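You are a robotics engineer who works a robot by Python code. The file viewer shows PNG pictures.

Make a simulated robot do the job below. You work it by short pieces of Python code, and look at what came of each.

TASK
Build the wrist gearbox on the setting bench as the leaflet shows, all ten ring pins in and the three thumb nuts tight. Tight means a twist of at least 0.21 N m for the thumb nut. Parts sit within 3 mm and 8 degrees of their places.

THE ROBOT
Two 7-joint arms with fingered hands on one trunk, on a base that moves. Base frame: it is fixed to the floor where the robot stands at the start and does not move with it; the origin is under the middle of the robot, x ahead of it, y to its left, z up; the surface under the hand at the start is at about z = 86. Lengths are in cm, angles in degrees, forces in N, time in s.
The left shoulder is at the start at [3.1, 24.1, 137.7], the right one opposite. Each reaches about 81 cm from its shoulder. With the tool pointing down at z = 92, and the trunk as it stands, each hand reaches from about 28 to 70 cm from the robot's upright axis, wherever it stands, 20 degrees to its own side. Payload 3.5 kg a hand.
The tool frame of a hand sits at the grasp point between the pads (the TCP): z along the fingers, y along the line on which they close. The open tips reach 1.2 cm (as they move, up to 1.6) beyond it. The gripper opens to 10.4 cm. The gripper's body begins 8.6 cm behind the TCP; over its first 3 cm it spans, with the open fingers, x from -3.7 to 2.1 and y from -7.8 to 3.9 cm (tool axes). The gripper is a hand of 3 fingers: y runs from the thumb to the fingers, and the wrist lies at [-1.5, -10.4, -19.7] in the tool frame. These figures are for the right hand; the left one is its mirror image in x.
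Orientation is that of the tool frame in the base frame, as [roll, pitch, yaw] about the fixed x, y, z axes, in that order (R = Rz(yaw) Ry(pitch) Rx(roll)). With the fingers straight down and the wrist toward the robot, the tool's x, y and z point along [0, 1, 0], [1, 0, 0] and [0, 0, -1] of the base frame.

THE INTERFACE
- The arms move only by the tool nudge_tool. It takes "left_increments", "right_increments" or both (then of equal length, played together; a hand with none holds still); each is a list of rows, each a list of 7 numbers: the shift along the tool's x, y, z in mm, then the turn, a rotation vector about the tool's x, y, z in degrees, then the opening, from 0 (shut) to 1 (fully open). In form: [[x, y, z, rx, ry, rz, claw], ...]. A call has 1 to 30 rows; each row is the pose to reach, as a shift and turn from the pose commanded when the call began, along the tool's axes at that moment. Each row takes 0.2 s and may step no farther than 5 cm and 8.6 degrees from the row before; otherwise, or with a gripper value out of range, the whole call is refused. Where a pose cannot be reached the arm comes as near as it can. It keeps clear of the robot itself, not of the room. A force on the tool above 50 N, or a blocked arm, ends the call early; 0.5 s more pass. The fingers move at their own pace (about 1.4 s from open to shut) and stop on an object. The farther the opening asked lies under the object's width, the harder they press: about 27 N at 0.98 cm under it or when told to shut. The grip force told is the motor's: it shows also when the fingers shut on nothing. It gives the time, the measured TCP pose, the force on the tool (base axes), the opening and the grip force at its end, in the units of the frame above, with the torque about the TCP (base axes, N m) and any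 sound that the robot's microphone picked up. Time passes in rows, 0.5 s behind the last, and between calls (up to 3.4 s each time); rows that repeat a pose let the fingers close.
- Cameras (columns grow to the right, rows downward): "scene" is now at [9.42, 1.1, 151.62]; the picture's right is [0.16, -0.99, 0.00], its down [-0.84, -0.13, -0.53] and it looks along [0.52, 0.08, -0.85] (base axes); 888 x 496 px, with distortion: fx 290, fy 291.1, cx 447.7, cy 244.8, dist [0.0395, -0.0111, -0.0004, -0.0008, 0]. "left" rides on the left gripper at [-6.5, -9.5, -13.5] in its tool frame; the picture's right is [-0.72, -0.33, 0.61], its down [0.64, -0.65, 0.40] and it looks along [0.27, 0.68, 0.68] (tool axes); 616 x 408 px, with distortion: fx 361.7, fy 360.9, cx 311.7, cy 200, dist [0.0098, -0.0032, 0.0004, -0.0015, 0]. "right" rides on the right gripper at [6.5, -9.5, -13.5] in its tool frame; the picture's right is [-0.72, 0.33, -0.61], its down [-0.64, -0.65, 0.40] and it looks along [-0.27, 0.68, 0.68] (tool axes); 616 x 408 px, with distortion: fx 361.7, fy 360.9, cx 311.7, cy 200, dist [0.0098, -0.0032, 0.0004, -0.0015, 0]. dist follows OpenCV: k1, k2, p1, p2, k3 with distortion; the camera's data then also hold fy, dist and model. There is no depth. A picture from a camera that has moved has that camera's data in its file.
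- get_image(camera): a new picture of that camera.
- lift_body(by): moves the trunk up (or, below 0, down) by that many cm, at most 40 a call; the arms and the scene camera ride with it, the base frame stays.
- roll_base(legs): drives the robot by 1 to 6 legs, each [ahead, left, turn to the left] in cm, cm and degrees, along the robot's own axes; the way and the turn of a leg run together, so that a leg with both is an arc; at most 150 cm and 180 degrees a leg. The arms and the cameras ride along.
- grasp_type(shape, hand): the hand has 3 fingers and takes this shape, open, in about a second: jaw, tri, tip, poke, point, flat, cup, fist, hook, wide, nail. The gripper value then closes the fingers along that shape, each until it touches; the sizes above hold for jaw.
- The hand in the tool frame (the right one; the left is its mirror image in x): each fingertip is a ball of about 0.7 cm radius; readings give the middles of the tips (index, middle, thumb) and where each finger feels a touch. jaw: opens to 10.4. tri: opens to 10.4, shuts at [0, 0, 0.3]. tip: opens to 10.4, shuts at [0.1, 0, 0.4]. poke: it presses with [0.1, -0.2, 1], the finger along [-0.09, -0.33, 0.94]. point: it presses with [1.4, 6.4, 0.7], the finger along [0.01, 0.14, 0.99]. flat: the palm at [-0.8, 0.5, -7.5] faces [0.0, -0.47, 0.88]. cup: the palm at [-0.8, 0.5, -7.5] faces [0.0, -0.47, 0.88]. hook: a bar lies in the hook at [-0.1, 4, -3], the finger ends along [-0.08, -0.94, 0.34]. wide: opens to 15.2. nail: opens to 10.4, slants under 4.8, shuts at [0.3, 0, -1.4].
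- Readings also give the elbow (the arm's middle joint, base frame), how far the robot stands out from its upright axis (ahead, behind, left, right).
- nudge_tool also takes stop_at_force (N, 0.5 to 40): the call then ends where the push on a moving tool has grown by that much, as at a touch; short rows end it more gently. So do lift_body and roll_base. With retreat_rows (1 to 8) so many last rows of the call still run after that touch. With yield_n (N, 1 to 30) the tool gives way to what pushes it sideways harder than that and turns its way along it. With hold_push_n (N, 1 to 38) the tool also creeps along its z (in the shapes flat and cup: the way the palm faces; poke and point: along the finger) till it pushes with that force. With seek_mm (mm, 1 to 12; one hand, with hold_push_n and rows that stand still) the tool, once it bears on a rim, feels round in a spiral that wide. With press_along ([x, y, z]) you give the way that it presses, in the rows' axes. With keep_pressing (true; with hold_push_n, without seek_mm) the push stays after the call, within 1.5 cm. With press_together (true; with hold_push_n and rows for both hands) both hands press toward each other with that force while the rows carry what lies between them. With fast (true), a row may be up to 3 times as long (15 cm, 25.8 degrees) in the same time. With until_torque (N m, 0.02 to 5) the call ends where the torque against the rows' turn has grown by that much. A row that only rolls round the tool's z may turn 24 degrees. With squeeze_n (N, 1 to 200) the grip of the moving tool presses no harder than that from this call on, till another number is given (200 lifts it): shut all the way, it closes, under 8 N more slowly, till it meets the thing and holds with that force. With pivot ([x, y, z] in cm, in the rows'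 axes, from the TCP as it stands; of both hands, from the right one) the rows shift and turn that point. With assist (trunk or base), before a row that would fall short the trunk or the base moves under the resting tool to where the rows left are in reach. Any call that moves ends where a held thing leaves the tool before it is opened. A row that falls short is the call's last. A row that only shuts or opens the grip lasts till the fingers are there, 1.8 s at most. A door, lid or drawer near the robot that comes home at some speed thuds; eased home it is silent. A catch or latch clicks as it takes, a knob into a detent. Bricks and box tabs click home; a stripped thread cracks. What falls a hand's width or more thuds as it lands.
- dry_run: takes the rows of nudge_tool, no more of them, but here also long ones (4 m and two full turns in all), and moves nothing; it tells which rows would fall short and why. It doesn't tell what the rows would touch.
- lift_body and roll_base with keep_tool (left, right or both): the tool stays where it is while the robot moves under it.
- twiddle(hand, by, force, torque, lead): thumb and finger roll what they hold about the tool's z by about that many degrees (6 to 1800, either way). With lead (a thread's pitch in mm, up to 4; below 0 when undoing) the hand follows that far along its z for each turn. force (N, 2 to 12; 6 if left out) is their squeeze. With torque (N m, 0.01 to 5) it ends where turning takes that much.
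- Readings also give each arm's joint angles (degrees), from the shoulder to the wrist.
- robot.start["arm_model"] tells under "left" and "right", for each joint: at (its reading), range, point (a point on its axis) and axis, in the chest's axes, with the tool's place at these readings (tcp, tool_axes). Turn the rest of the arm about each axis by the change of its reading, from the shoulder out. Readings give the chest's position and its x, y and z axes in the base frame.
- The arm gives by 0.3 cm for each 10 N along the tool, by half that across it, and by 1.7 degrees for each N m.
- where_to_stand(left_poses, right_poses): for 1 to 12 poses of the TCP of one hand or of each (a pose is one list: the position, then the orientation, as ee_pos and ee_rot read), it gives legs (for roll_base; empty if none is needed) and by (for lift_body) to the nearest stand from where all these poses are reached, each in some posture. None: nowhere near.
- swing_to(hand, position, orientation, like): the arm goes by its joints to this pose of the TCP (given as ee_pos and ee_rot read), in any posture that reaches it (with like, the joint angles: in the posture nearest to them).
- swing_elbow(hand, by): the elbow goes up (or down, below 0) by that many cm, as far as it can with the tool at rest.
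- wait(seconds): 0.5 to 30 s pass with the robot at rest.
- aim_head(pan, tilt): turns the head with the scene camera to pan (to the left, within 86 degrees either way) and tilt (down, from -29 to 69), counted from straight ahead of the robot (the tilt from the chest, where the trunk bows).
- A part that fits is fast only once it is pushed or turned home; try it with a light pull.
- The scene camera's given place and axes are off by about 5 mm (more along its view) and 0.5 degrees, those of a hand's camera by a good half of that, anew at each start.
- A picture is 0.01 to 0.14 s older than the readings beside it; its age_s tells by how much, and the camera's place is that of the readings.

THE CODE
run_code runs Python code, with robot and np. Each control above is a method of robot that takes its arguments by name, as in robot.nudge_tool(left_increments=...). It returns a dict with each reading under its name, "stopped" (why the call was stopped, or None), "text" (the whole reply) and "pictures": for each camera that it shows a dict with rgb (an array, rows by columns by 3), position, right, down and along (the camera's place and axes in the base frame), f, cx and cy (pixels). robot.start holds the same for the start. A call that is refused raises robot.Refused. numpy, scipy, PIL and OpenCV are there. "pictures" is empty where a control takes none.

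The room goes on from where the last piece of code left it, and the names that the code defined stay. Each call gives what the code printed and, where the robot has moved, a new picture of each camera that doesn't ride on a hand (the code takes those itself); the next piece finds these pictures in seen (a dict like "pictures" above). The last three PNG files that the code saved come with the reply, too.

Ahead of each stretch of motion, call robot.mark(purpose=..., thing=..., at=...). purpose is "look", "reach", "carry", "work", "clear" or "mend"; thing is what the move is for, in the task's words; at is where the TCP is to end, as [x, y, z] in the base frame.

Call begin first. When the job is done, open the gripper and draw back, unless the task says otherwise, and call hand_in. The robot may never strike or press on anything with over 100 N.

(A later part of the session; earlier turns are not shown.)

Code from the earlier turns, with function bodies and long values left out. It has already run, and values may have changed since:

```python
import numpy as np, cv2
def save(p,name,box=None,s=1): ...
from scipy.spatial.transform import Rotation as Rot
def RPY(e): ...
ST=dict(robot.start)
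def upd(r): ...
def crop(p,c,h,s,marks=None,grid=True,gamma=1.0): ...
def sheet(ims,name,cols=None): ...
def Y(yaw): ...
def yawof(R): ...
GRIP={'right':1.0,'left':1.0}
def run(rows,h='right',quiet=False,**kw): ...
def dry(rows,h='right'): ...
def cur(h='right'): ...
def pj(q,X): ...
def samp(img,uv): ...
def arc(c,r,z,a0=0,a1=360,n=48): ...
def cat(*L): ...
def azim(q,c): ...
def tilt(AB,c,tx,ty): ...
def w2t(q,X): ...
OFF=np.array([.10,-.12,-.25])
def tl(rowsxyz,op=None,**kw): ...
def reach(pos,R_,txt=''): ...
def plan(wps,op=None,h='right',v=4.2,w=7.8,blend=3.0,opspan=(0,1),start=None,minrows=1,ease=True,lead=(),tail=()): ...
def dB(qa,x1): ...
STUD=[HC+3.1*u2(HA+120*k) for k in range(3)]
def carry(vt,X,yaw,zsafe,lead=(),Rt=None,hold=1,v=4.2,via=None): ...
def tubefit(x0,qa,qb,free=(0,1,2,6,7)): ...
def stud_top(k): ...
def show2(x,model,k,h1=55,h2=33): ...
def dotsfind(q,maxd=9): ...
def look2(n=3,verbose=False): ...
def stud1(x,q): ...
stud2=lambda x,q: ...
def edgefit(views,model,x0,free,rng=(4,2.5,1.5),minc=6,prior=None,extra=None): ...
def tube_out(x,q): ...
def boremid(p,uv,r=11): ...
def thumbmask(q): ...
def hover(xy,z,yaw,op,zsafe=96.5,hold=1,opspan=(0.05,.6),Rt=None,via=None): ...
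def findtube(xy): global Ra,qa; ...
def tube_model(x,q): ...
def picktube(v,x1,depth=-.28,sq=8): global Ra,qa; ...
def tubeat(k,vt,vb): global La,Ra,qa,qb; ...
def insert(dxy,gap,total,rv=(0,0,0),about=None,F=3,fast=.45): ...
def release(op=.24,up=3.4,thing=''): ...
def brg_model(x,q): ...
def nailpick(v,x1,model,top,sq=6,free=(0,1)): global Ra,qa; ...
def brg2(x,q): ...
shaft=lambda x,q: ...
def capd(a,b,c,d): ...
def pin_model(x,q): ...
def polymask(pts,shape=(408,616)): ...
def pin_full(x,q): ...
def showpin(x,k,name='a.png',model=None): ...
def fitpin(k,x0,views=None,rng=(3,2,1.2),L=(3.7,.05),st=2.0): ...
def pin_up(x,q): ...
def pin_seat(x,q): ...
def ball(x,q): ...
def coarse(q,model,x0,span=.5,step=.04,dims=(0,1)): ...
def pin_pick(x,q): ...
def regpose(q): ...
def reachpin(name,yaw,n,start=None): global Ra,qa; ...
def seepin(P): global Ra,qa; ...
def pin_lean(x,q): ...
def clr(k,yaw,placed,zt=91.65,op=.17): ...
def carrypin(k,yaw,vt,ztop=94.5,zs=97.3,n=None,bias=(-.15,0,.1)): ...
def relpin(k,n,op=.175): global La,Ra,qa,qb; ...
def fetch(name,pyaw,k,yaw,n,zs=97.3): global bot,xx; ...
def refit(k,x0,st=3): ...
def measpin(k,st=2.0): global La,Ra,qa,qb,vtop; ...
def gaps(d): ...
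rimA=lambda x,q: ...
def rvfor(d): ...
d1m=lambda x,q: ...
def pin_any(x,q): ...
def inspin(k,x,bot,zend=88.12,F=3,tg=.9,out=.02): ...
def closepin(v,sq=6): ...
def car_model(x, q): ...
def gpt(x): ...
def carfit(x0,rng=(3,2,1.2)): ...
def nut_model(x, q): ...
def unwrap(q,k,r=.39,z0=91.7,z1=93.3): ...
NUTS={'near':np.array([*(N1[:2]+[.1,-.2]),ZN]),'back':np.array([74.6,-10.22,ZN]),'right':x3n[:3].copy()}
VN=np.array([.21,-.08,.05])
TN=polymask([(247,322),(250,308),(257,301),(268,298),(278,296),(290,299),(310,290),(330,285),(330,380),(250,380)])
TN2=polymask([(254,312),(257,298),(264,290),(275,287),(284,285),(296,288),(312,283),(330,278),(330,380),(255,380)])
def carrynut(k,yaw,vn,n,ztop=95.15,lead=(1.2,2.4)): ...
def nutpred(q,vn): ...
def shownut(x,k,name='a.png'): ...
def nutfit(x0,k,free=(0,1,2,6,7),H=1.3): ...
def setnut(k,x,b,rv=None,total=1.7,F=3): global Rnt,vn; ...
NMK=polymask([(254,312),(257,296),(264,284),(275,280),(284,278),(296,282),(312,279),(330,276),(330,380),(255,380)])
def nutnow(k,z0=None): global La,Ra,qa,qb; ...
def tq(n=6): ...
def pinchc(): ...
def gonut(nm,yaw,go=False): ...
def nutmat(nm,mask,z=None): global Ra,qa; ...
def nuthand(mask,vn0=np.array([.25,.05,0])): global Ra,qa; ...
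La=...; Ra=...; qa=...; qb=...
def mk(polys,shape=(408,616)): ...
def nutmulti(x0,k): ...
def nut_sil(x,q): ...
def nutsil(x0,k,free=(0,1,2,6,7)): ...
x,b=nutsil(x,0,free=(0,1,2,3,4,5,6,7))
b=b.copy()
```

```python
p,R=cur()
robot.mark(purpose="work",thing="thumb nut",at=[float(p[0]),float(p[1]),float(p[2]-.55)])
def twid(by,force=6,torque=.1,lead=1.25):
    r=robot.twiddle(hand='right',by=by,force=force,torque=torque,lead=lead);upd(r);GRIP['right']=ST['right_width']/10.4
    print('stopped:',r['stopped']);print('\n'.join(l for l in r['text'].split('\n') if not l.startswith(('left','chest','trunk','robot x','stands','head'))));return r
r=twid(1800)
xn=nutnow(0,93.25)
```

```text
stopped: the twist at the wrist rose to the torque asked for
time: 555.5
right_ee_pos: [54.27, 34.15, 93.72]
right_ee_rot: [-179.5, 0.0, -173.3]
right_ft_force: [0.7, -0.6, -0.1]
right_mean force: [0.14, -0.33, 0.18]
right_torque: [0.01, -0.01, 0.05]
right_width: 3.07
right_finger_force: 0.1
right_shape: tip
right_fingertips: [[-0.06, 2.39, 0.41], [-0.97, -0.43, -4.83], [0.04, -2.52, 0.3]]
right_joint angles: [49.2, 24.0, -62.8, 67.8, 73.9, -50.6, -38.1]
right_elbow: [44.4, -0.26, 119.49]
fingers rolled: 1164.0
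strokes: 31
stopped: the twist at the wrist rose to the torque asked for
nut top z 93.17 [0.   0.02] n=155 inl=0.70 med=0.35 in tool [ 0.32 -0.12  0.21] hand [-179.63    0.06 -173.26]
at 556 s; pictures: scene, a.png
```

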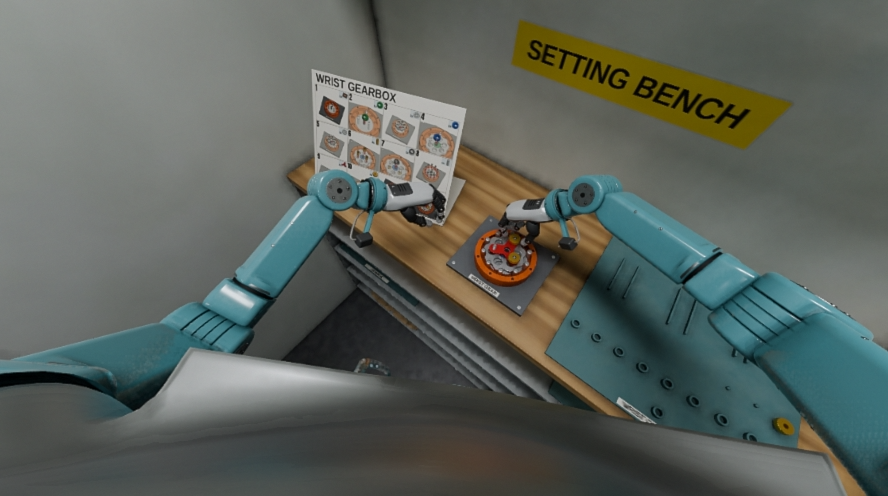

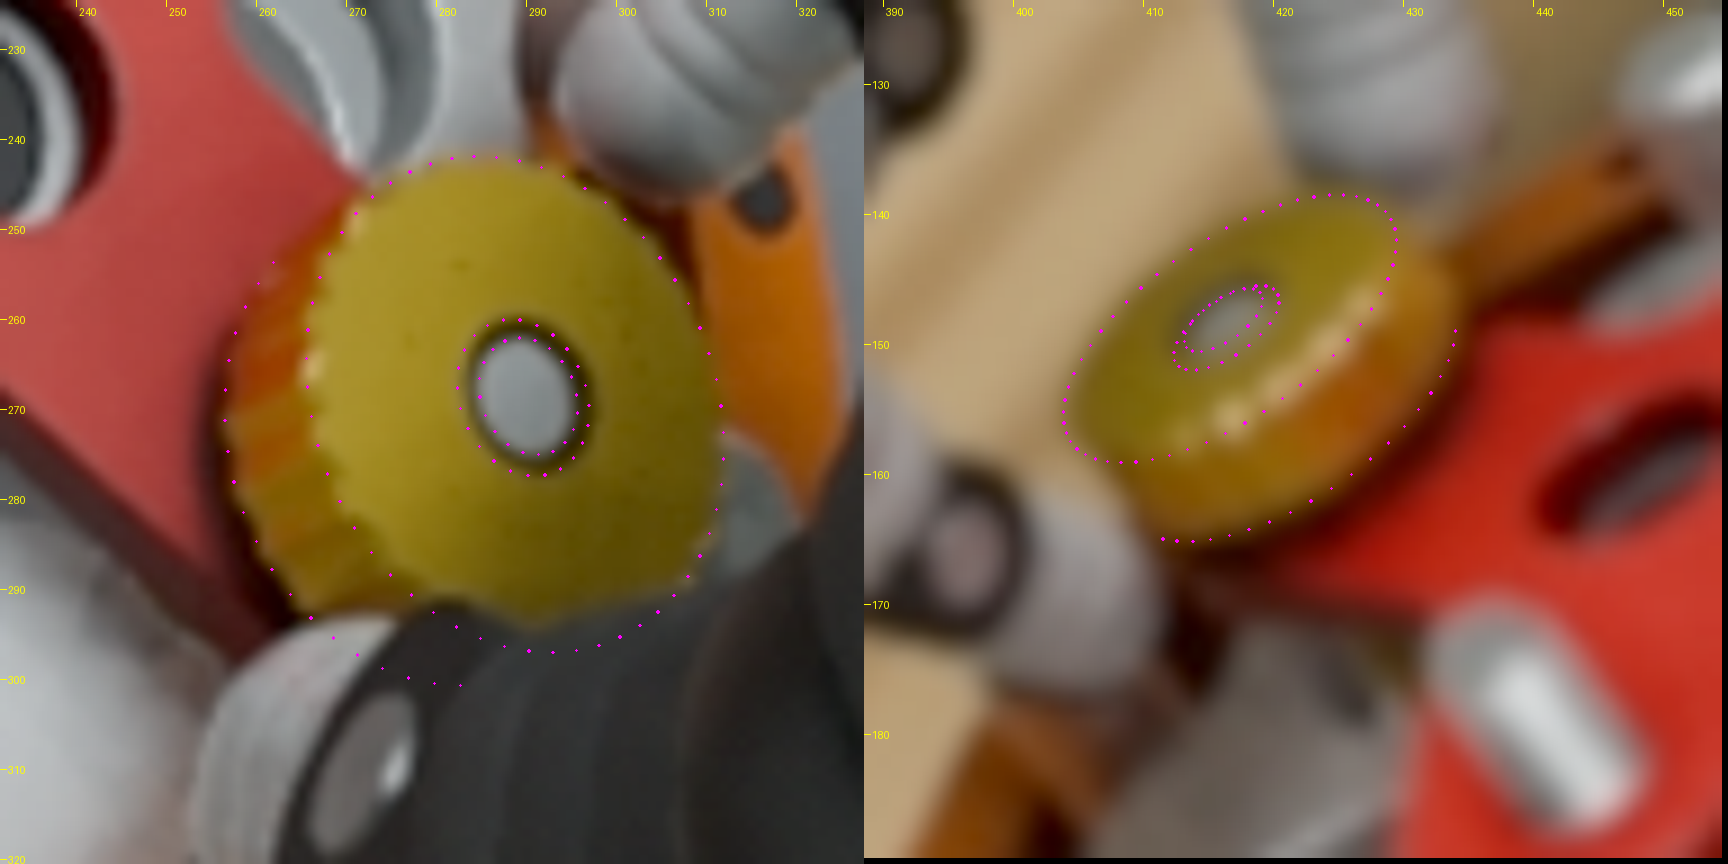

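```python
def hole_model(x,q):
    return cat(arc(x[:2],x[3],x[2],n=32),arc(x[:2],x[5],x[4],n=32))
def sinkpic(ks,name='a.png',n=6):
    global Ra,qa,La,qb
    Ra,qa,La,qb=look2(n)
    sheet([crop(Ra,pj(qa,np.array([*STUD[k],93.12]))[0],16,18,gamma=.7) for k in ks],name)
    for k in ks:
        c=np.array([*STUD[k],93.12]);u=pj(qa,c)[0]
        if not(20<u[0]<596 and 20<u[1]<388): print(k,'out of view',u);continue
        g=np.linspace(-.7,.7,141);X,Yy=np.meshgrid(g,g);P=np.c_[X.ravel()+c[0],Yy.ravel()+c[1],np.full(X.size,c[2])]
        im=samp(Ra['rgb'].astype(float),pj(qa,P)[:,None])[:,0].reshape(141,141,3)
        ye=(im[...,0]+im[...,1])/2-im[...,2];yb=np.median(ye[np.hypot(X,Yy)>.6]);hole=ye<yb*.62
        bl=im[...,2];st=(bl>(bl[np.hypot(X,Yy)<.15].mean()+np.percentile(bl,20))/2)&hole
        ch=np.array([X[hole].mean(),Yy[hole].mean()]);cs=np.array([X[st].mean(),Yy[st].mean()])
        v=np.array(qa['position'])-c;e=v[:2]/v[2]
        print(k,'hole c',ch,'r %.3f'%np.sqrt(hole.sum()*1e-4/np.pi),'stud c',cs,'r %.3f'%np.sqrt(st.sum()*1e-4/np.pi),'stud above nut top %.3f'%(-(cs-ch)@e/(e@e)),'e',e)
sinkpic([0,2])
save(Ra['rgb'],'b.png') if False else None
```

```text
0 hole c [0.07 0.09] r 0.438 stud c [0.01 0.06] r 0.308 stud above nut top -0.069 e [-0.35 -0.71]
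2 hole c [-0.02  0.05] r 0.419 stud c [-0.01  0.03] r 0.293 stud above nut top -0.032 e [-0.02 -0.52]
at 556 s; pictures: a.png
```

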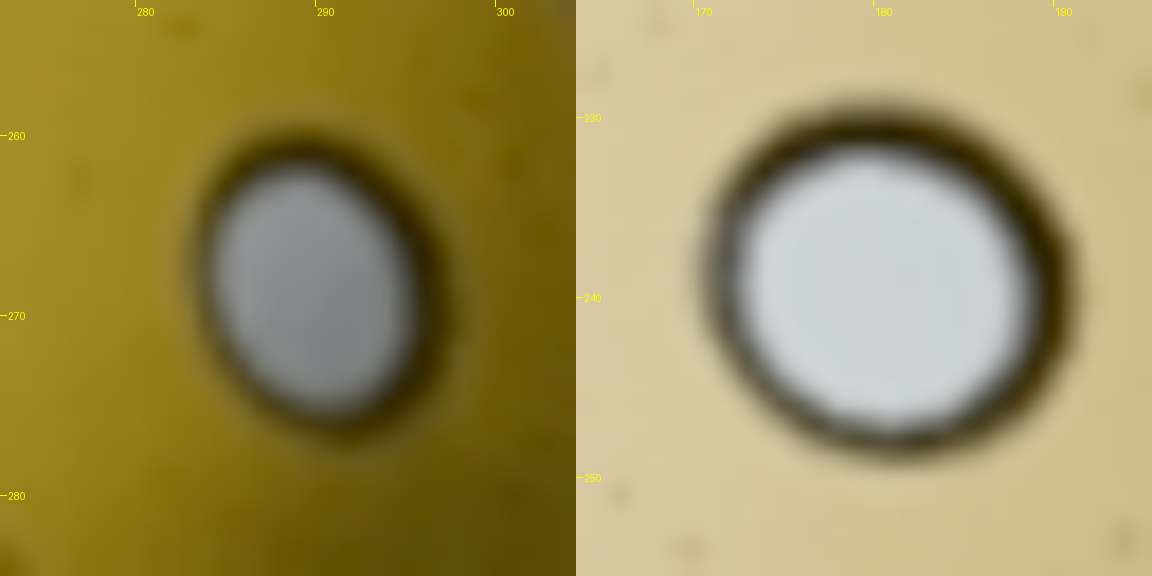

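```python
def gonut(nm,yaw,go=False):
    p,R=cur();Rt=Y(yaw);tg=NUTS[nm]-Rt@(VN-OFF);hv=tg+[0,0,2.4]
    d=hv[:2]-p[:2];d/=np.linalg.norm(d);dy=((yaw-yawof(R)+180)%360-180)
    wp=[((p[0],p[1],97.2),R),((*(p[:2]+d*10),97.3),RPY([0,0,dy*.15])@R),((*(hv[:2]-d*5),93.5),RPY([0,0,-dy*.05])@Rt),(hv,Rt)]
    rows=plan(wp,op=.39,lead=(.8,1.4,2.4),tail=(2.2,1.1,.4),blend=1.5,v=4.2,w=7.5,opspan=(0,.4));rows+=[rows[-1]]
    print(tg,len(rows),np.array(rows[:4]));t=dry(rows)
    if go and 'would fall short' not in t:
        robot.mark(purpose="reach",thing="thumb nut",at=[float(v) for v in tg]);run(rows);return True
ok=gonut('right',95,True)
if ok: x,x2=nutmat('right',TN)
```

```text
[ 53.9  -25.5   88.15] 21 [[ -0.01  -0.07  -8.     0.     0.     0.     0.31]
 [ -0.01  -0.35 -21.99   0.     0.     0.02   0.32]
 [  2.1  -17.61 -34.19   0.     0.02   2.4    0.33]
 [  6.95 -56.73 -34.24   0.01   0.07   7.82   0.34]]
21 rows; every row is in reach
right fingertips at the last pose, as now bent (base frame): [[56.4, -25.3, 90.1], [53.7, -26.5, 95.3], [51.6, -25.8, 90.2]]
t 559.9 pos [54.04, -25.51, 90.47] rot [180.0, -0.3, 95.3] F [-0.3, 1.2, 0.5] T [0.0, -0.01, 0.02] w 3.84 grip 0.0 
  tips [[-0.03, 2.8, 0.4], [-0.97, -0.43, -4.83], [0.04, -2.76, 0.33]] q [-8.3, 94.6, -67.6, 93.5, -54.5, -25.9, 170.1]  
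  | right joints allow a turn about the tool's z of: [200.0, 0.0]
[ 54.04 -25.49  87.85   1.37   0.43   0.83   0.     0.  ] n=71 inl=0.62 med=0.41 tool [ 0.27 -0.16  2.42]
[ 54.23 -25.55  87.58   1.37   0.43   0.83   0.     0.  ] n=79 inl=0.65 med=0.33 tool [0.19 0.03 2.7 ]
at 560 s; pictures: scene, a.png
```

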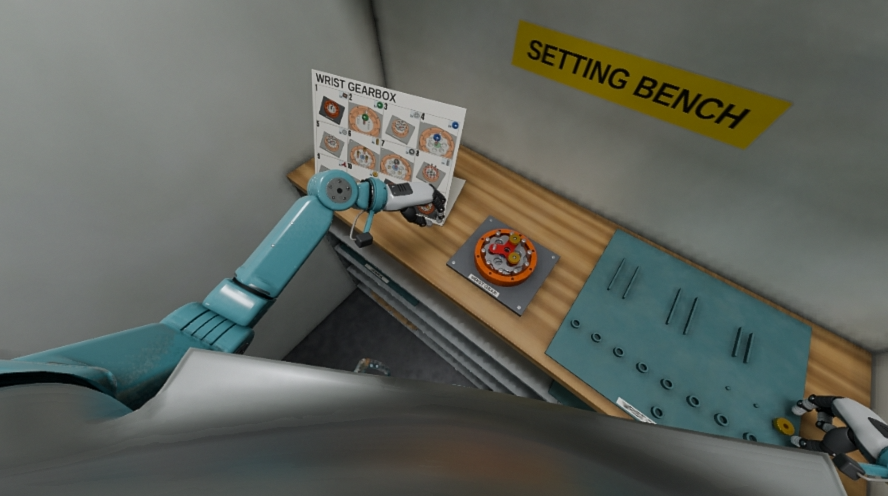

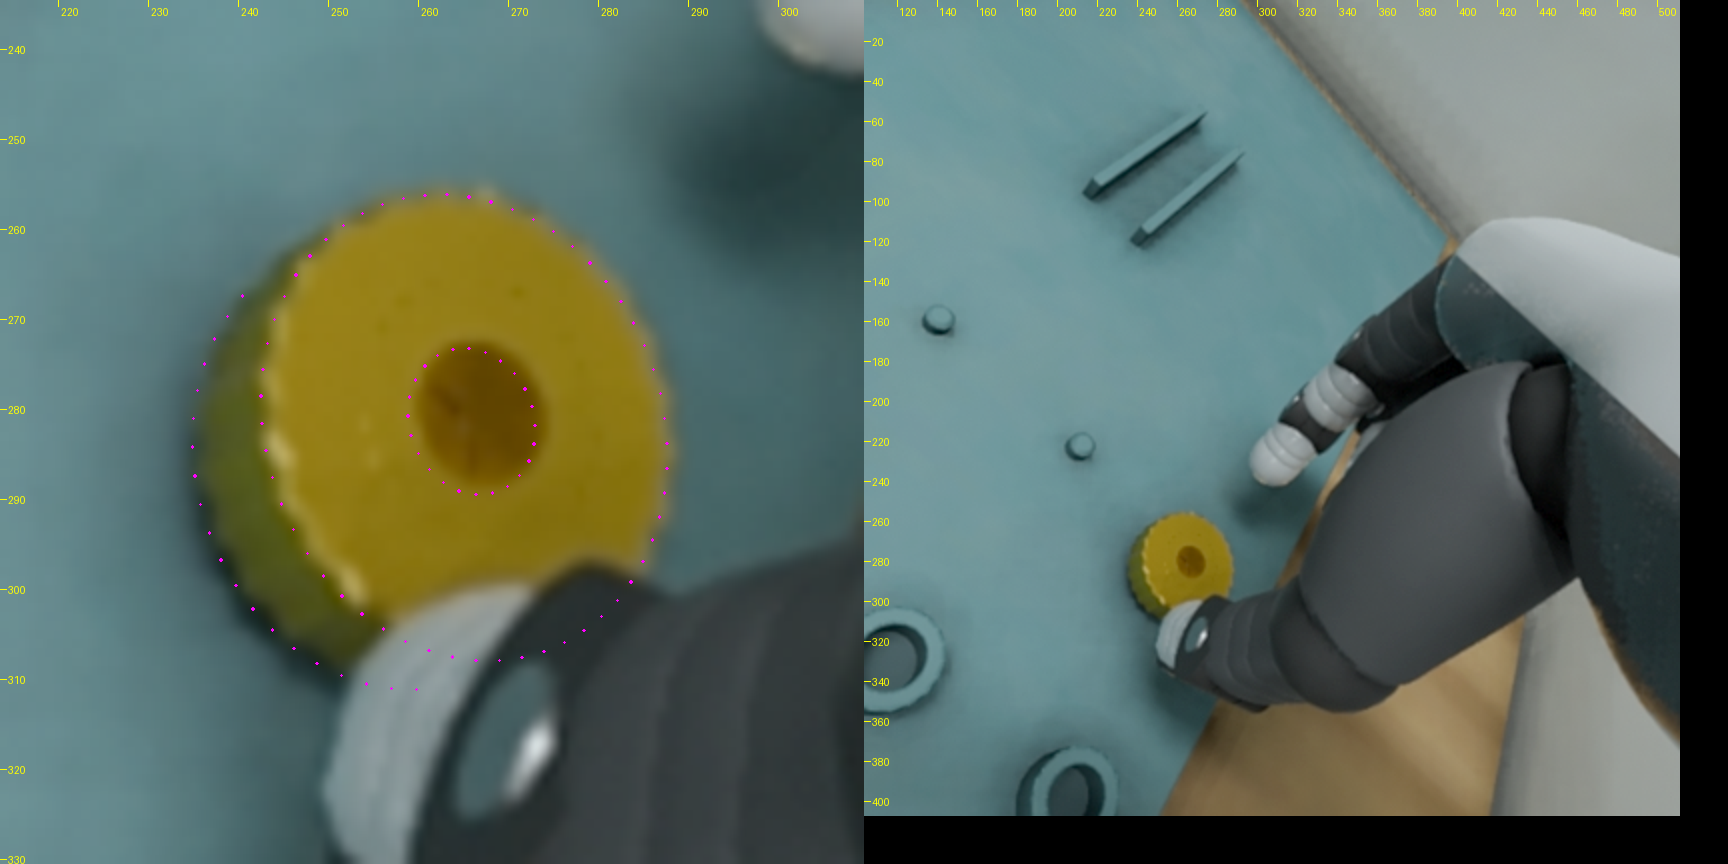

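```python
print(ST['right_elbow'],ST['stands out'])
dx,dy=.03,-.02
rows=[[dx*10,dy*10,z*10,0,0,0,GRIP['right']] for z in (1.0,1.8,2.2,2.38)]
t=dry(rows)
def fk(q,h='right'):
    M=robot.start['arm_model'][h];P=np.array(M['point']);A=np.array(M['axis']);T=np.eye(4);pts=[]
    for i in range(7):
        pts.append(T[:3,:3]@P[i]+T[:3,3])
        Ri=Rot.from_rotvec(A[i]/np.linalg.norm(A[i])*np.radians(q[i]-M['at'][i])).as_matrix();Ti=np.eye(4);Ti[:3,:3]=Ri;Ti[:3,3]=P[i]-Ri@P[i];T=T@Ti
    pts.append(T[:3,:3]@np.array(M['tcp'])+T[:3,3])
    Cx=np.array(ST['chest axes']).T;return np.array(pts)@Cx.T+np.array(ST['chest position'])
print(fk(ST['right_joint angles']))
```

```text
[37.06, -28.13, 137.41] [51.7, 24.0, 41.8, 64.5]
4 rows; every row is in reach
right fingertips at the last pose, as now bent (base frame): [[56.7, -25.3, 87.7], [53.7, -26.4, 92.9], [51.2, -25.8, 87.8]]
[[ 17.3    2.88 137.84]
 [ 20.72  -2.88 137.84]
 [ 25.42 -10.58 138.55]
 [ 37.03 -28.41 137.42]
 [ 40.26 -29.97 128.78]
 [ 43.85 -28.13 110.27]
 [ 47.15 -27.8  105.89]
 [ 54.12 -25.58  90.57]]
at 560 s; pictures: scene
```

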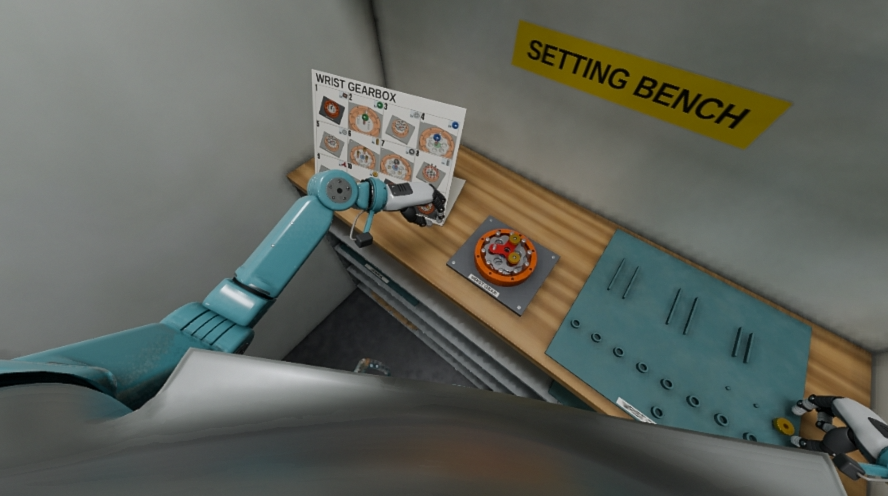

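```python
r=run(rows,stop_at_force=3)
NUTS['right']=x[:3].copy()
x,x2=nutmat('right',TN);print(ST['right_elbow'])
```

```text
t 561.4 pos [53.99, -25.51, 88.16] rot [-179.9, -0.2, 95.4] F [0.7, 0.0, 0.3] T [0.0, 0.0, -0.04] w 3.84 grip 0.1 
  tips [[-0.03, 2.8, 0.4], [-0.97, -0.43, -4.83], [0.04, -2.76, 0.33]] q [-7.9, 90.0, -67.0, 89.2, -55.0, -25.0, 168.7]  
  | right joints allow a turn about the tool's z of: [170.0, 0.0]
[ 53.92 -25.38  87.85   1.37   0.43   0.83   0.     0.  ] n=83 inl=0.82 med=0.30 tool [ 0.19 -0.1   0.03]
[ 53.88 -25.36  87.9    1.37   0.43   0.83   0.     0.  ] n=85 inl=0.76 med=0.31 tool [ 0.21 -0.14 -0.02]
[36.64, -28.39, 135.0]
at 561 s; pictures: scene, a.png
```

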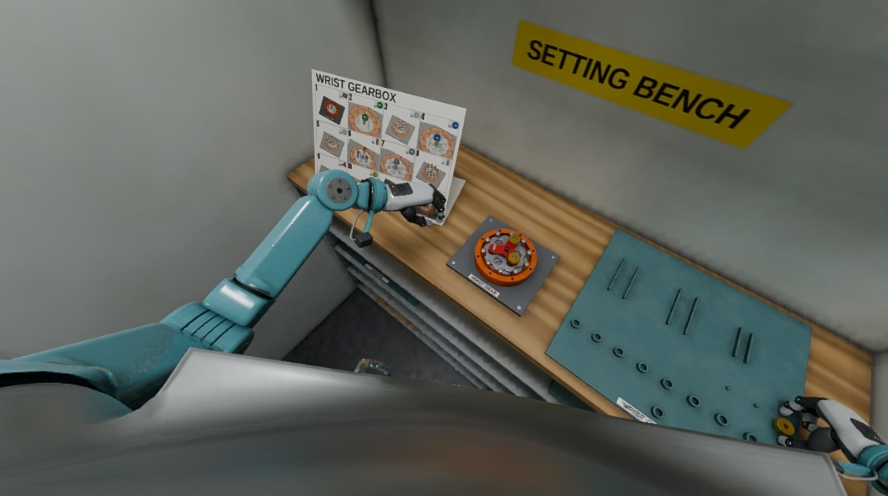

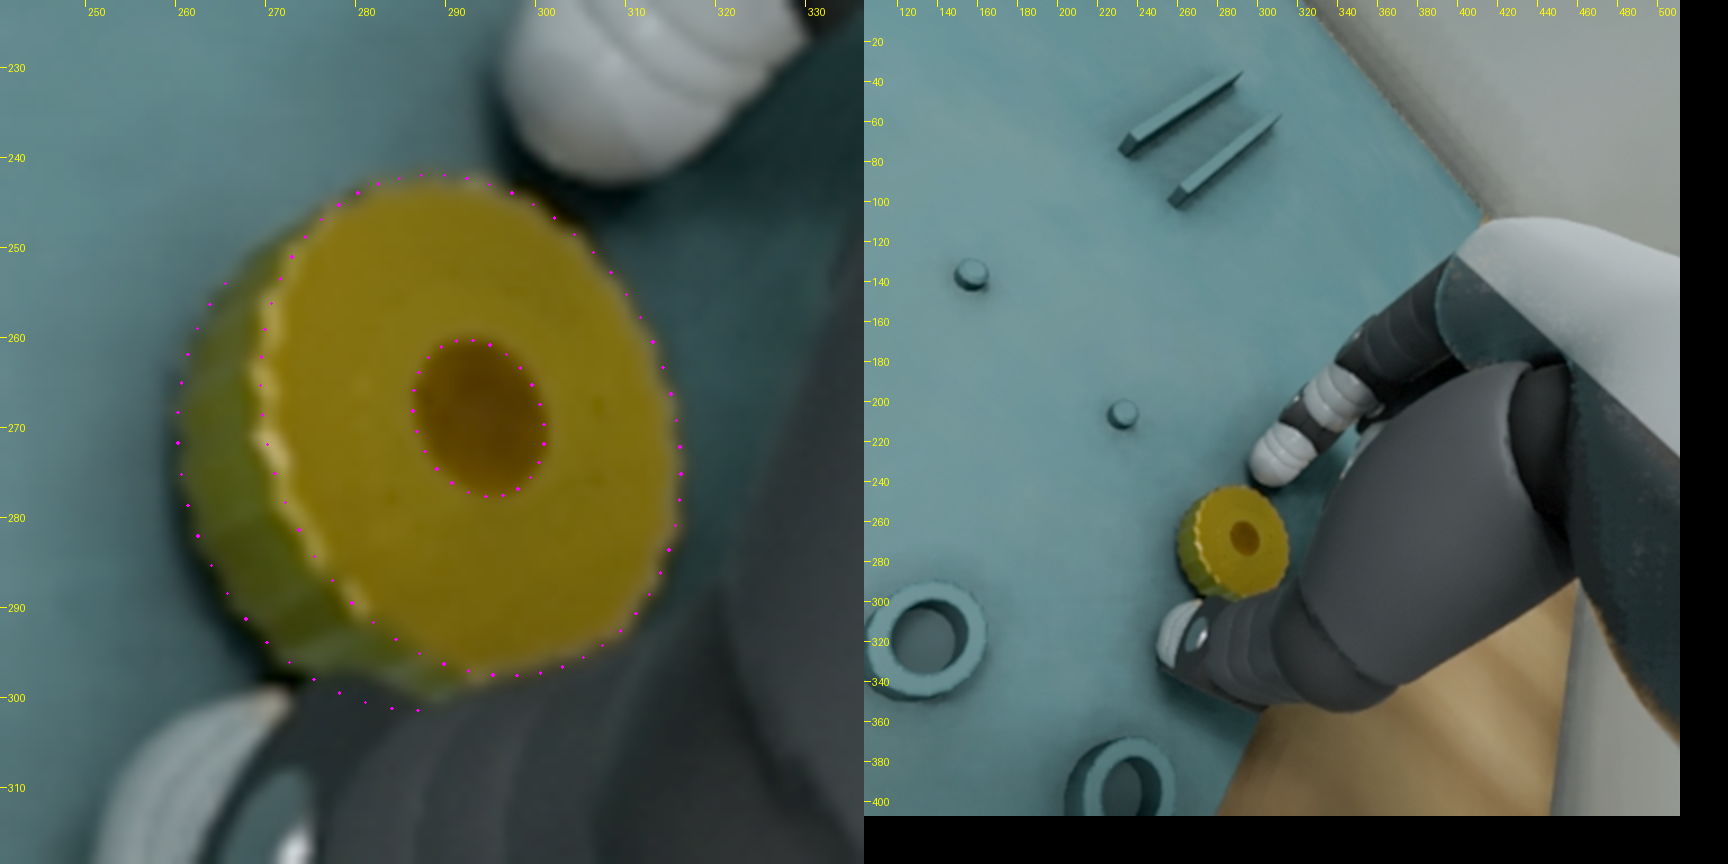

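```python
r=run([[0,0,0,0,0,0,.33],[0,0,0,0,0,0,0]],squeeze_n=7)
robot.mark(purpose="carry",thing="thumb nut",at=[float(STUD[1][0]),float(STUD[1][1]),94.1])
r=tl([[0,0,-.4],[0,0,-1.0],[0,0,-1.7]])
x,x2=nuthand(TN2,np.array([.19,-.13,0]));print(ST['right_elbow'])
# dry runs of the carry
def carryrows(k,yaw,vn,ztop=95.15,lead=(1.2,2.4),f0=0.):
    p,R=cur();Rt=Y(yaw);tg=np.array([*STUD[k],ztop])-Rt@vn+[-.1,0,.1]
    d=tg[:2]-p[:2];d/=np.linalg.norm(d);dy=((yaw-yawof(R)+180)%360-180)
    wp=[((*(p[:2]+d*3),max(p[2]+2.5,92.3)),RPY([0,0,f0])@R),((*(p[:2]+d*22),95.5),RPY([0,0,f0+dy*.05])@R),((*(tg[:2]-d*12),97.6),RPY([0,0,-dy*.2])@Rt),((*tg[:2],tg[2]+2),Rt),(tg,Rt)]
    rows=plan(wp,lead=lead,tail=(2.2,1.1,.4),blend=2.0,v=4.0,w=7.5);rows+=[rows[-1]];return rows
vn=np.array([.2,-.13,.02])-OFF
for yaw in (121,140):
    t=dry(carryrows(1,yaw,vn))
```

```text
t 563.1 pos [54.0, -25.52, 88.15] rot [180.0, -0.1, 95.3] F [-0.1, -0.4, -0.4] T [0.02, -0.02, -0.01] w 2.43 grip 6.8 
  tips [[0.05, 1.93, 0.41], [-0.76, -0.43, -5.31], [0.03, -1.74, 0.26]] q [-7.9, 90.0, -67.0, 89.2, -55.0, -25.0, 168.6]  
  | right_mean force: [-0.03, -0.03, -0.04]
  | right_touch: [[0.02, 1.53, 0.42], -, [0.01, -1.27, 0.29]]
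  | right joints allow a turn about the tool's z of: [170.0, 0.0]
t 564.2 pos [54.1, -25.53, 89.85] rot [180.0, -0.1, 95.3] F [-0.1, -0.4, -0.3] T [-0.01, -0.01, -0.01] w 2.4 grip 6.4 
  tips [[0.05, 1.93, 0.41], [-0.81, -0.28, -5.88], [0.03, -1.74, 0.26]] q [-8.2, 93.2, -67.3, 92.3, -54.3, -25.5, 169.4]  
  | right_touch: [[0.11, 1.42, 0.36], -, [-0.04, -1.27, 0.26]]
  | right joints allow a turn about the tool's z of: [200.0, 0.0]
[ 54.33 -25.47  89.61   1.38   0.43   0.85   0.15   0.08] n=70 inl=0.60 med=0.31 tool [ 0.17  0.14 -0.  ]
[ 54.52 -25.56  89.34   1.38   0.43   0.85  -3.06   1.35] n=76 inl=0.66 med=0.37 tool [0.07 0.33 0.27]
[36.75, -28.63, 136.79]
21 rows; every row is in reach
right fingertips at the last pose, as now bent (base frame): [[51.2, 37.8, 94.9], [49.7, 36.0, 101.2], [48.0, 35.9, 95.0]]
21 rows; every row is in reach
right fingertips at the last pose, as now bent (base frame): [[50.8, 38.3, 94.9], [50.0, 36.1, 101.2], [48.4, 35.4, 95.0]]
at 564 s; pictures: scene, a.png
```

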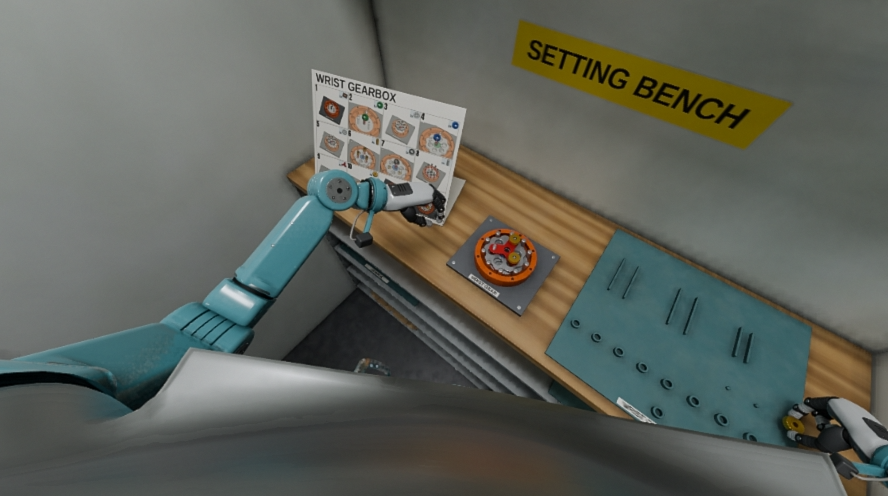

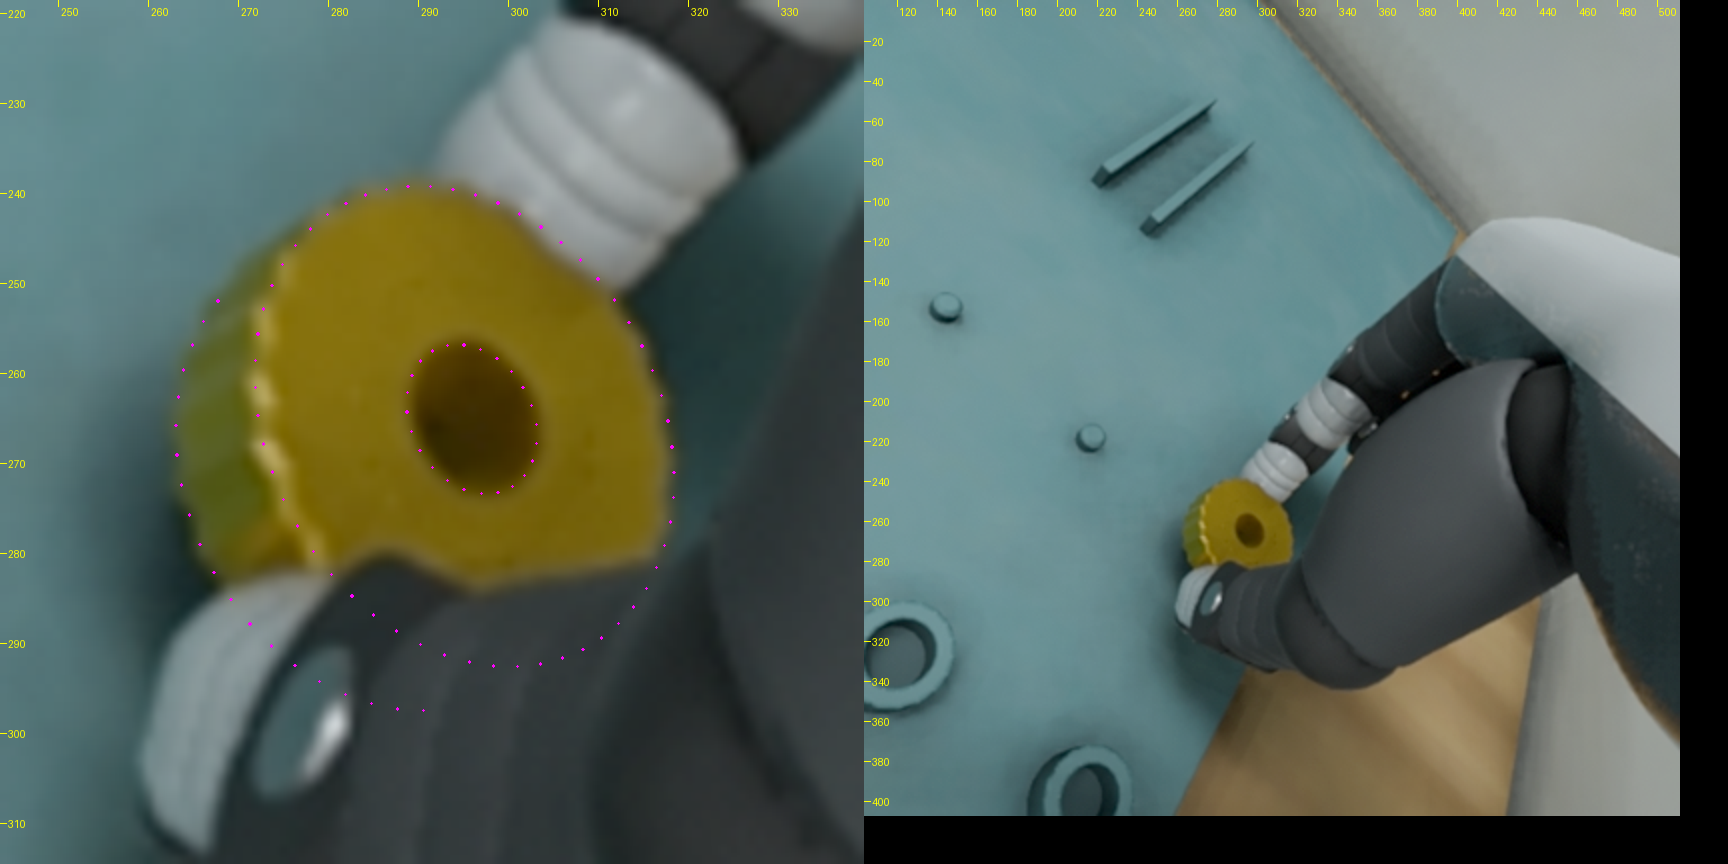

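```python
vn=np.array([.18,.14,.0])-OFF
rows=carryrows(1,135,vn)
if 'would fall short' not in dry(rows):
    r=run(rows)
    Ra,qa,La,qb=look2(4,True);qa['mask']=NMK
    x0=nutpred(qa,vn);print(x0,ST['right_elbow'])
    x,b=nutsil(x0,1,free=(0,1,2,3,4,5,6,7))
```

```text
21 rows; every row is in reach
right fingertips at the last pose, as now bent (base frame): [[50.7, 38.0, 94.9], [49.7, 35.9, 101.2], [48.1, 35.4, 95.0]]
t 568.6 pos [49.25, 36.77, 95.28] rot [179.9, 0.3, 135.1] F [0.0, -0.2, -0.5] T [0.02, 0.03, 0.02] w 2.4 grip 7.0 
  tips [[0.05, 1.93, 0.41], [-0.81, -0.18, -5.83], [0.07, -1.84, 0.31]] q [39.8, 19.2, -63.8, 91.5, 14.5, -67.7, 49.2]  
  | right_touch: [[0.07, 1.46, 0.41], -, [0.09, -1.11, 0.25]]
  | right joints allow a turn about the tool's z of: [90.0, -110.0]
reg right dots [0, 6, 7] edges 224 d [-0.08 -0.05 -0.01  0.    0.03 -0.08] dot rms 0.09
reg left dots [] edges 357 d [ 0.01 -0.    0.03  0.01  0.02 -0.01] dot rms -1.00
[49.55 37.01 94.92  1.38  0.43  0.85 -0.15 -0.15] [40.98, 0.39, 115.62]
[49.48 37.04 94.95  1.32  0.42  0.83 -0.03  1.67] n=146 inl=0.61 med=0.37
[49.48 37.04 94.96  1.32  0.42  0.82 -0.28  1.68] n=143 inl=0.62 med=0.36
[49.48 37.04 94.95  1.32  0.42  0.83 -0.18  1.57] n=150 inl=0.61 med=0.37
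[49.48 37.04 94.95  1.32  0.42  0.83 -0.03  1.63] n=146 inl=0.63 med=0.37
[49.48 37.05 94.95  1.32  0.42  0.83 -0.22  1.7 ] n=150 inl=0.58 med=0.38
[49.48 37.04 94.95  1.32  0.42  0.83 -0.18  1.67] top off [-0.06  0.24] bottom off [-0.1   0.24] z 93.65 tool [ 0.25  0.12 -0.04]
at 569 s; pictures: scene, a.png
```

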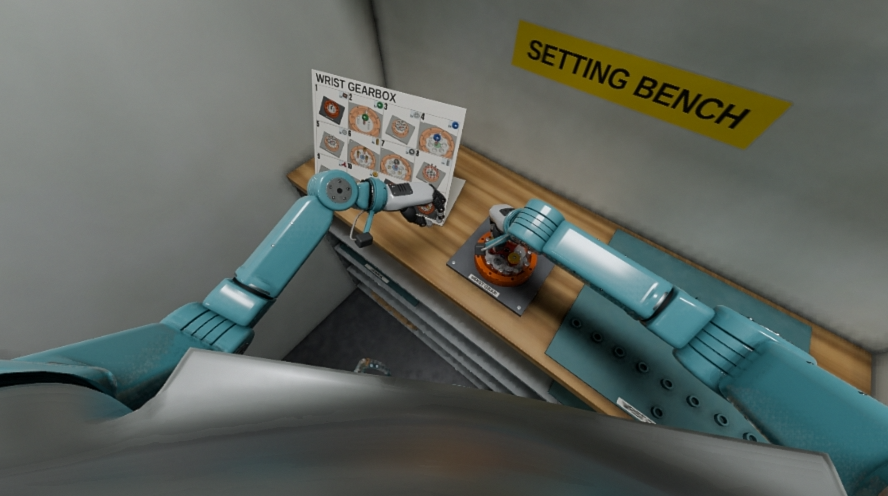

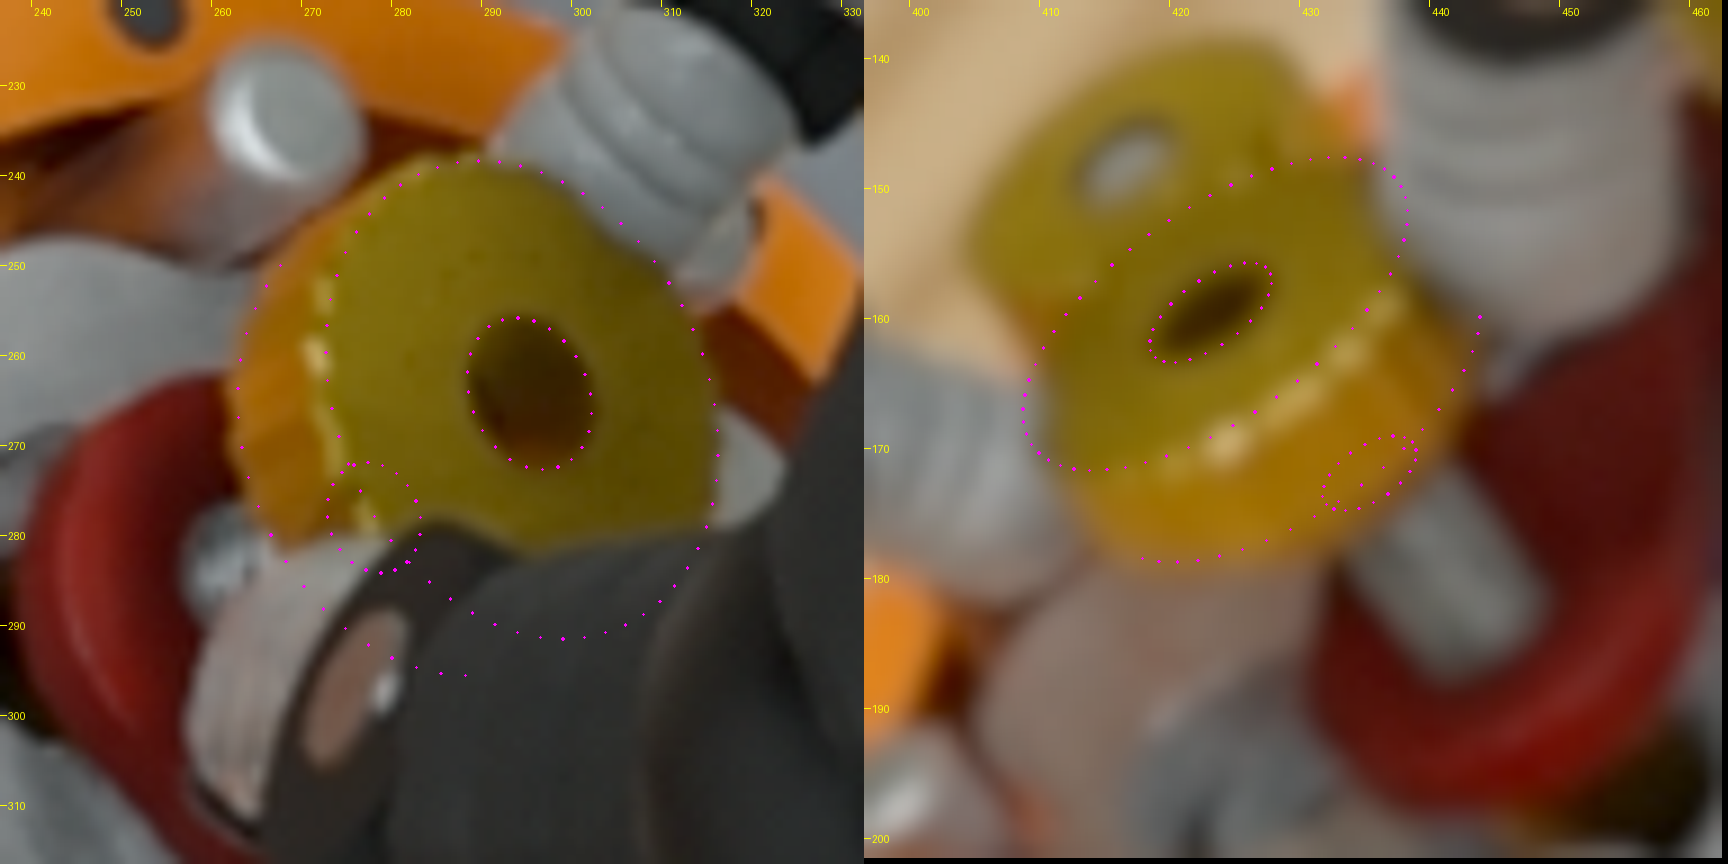

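```python
b=b.copy();b[0]+=.02
r=setnut(1,x,b,rv=[0,0,0])
xn=nutnow(1)
```

```text
t 570.5 pos [49.5, 36.45, 94.09] rot [179.9, 0.3, 135.1] F [-0.3, 0.9, -0.5] T [0.0, 0.01, 0.0] w 2.41 grip 7.0 
  tips [[0.05, 1.93, 0.41], [-0.81, -0.18, -5.83], [0.07, -1.84, 0.31]] q [38.8, 19.2, -63.9, 90.0, 13.8, -65.7, 49.2]  
  | right_touch: [[0.06, 1.34, 0.42], -, [0.2, -1.23, 0.27]]
  | right joints allow a turn about the tool's z of: [90.0, -100.0]
nut top z 93.74 [-0.03 -0.03] n=152 inl=0.45 med=0.54 in tool [ 0.25  0.09 -0.03] hand [-179.99    0.16  135.06]
at 570 s; pictures: scene, a.png
```

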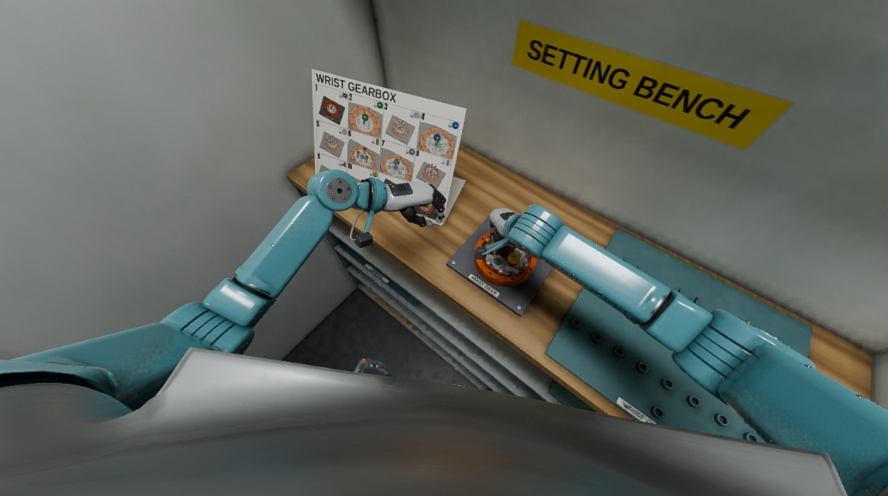

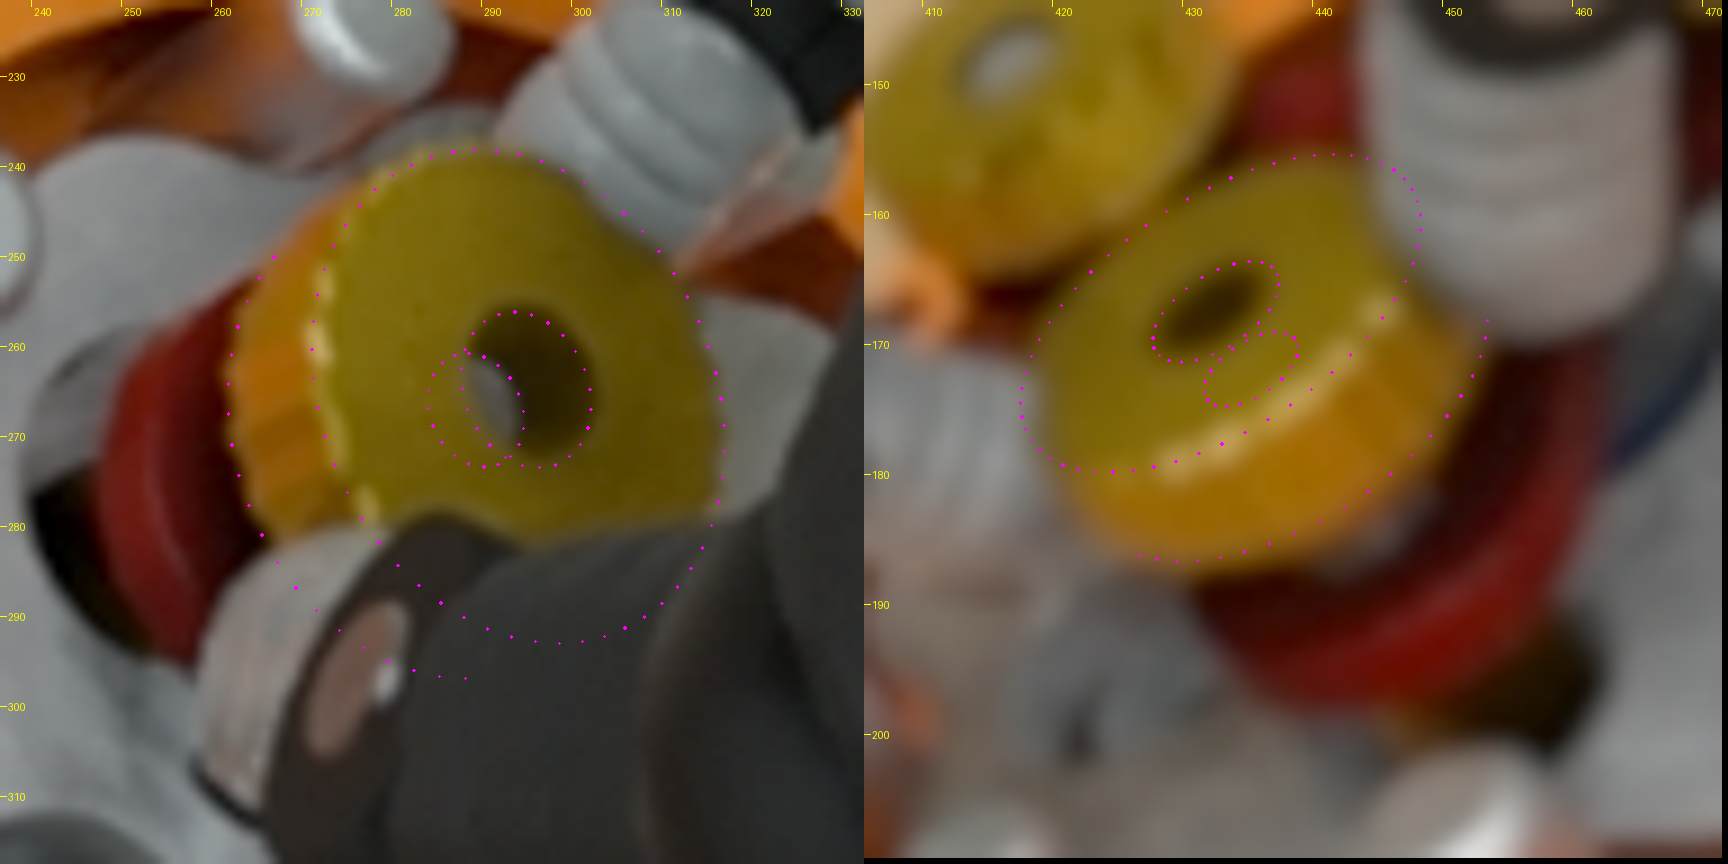

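```python
p,R=cur()
robot.mark(purpose="work",thing="thumb nut",at=[float(p[0]),float(p[1]),float(p[2]-.55)])
r=twid(1800)
xn=nutnow(1,93.2)
sinkpic([1],'b.png',3)
```

```text
stopped: the twist at the wrist rose to the torque asked for
time: 640.5
right_ee_pos: [49.49, 36.51, 93.56]
right_ee_rot: [-179.7, -0.5, 96.1]
right_ft_force: [0.0, 0.0, 0.1]
right_mean force: [0.39, -0.14, -0.01]
right_torque: [0.01, -0.04, 0.0]
right_width: 3.39
right_finger_force: 0.0
right_shape: tip
right_fingertips: [[-0.04, 2.42, 0.4], [-0.97, -0.43, -4.8], [-0.07, -2.54, 0.31]]
right_joint angles: [33.9, 4.5, -56.6, 81.0, -7.1, -87.7, 78.1]
right_elbow: [35.7, 5.79, 112.92]
fingers rolled: 1161.0
strokes: 29
stopped: the twist at the wrist rose to the torque asked for
nut top z 93.11 [ 0.02 -0.06] n=159 inl=0.49 med=0.53 in tool [ 0.26 -0.06  0.1 ] hand [-179.77   -0.61   96.11]
1 hole c [ 0.09 -0.05] r 0.420 stud c [ 0.06 -0.02] r 0.310 stud above nut top -0.048 e [-0.72  0.34]
at 641 s; pictures: scene, a.png, b.png
```

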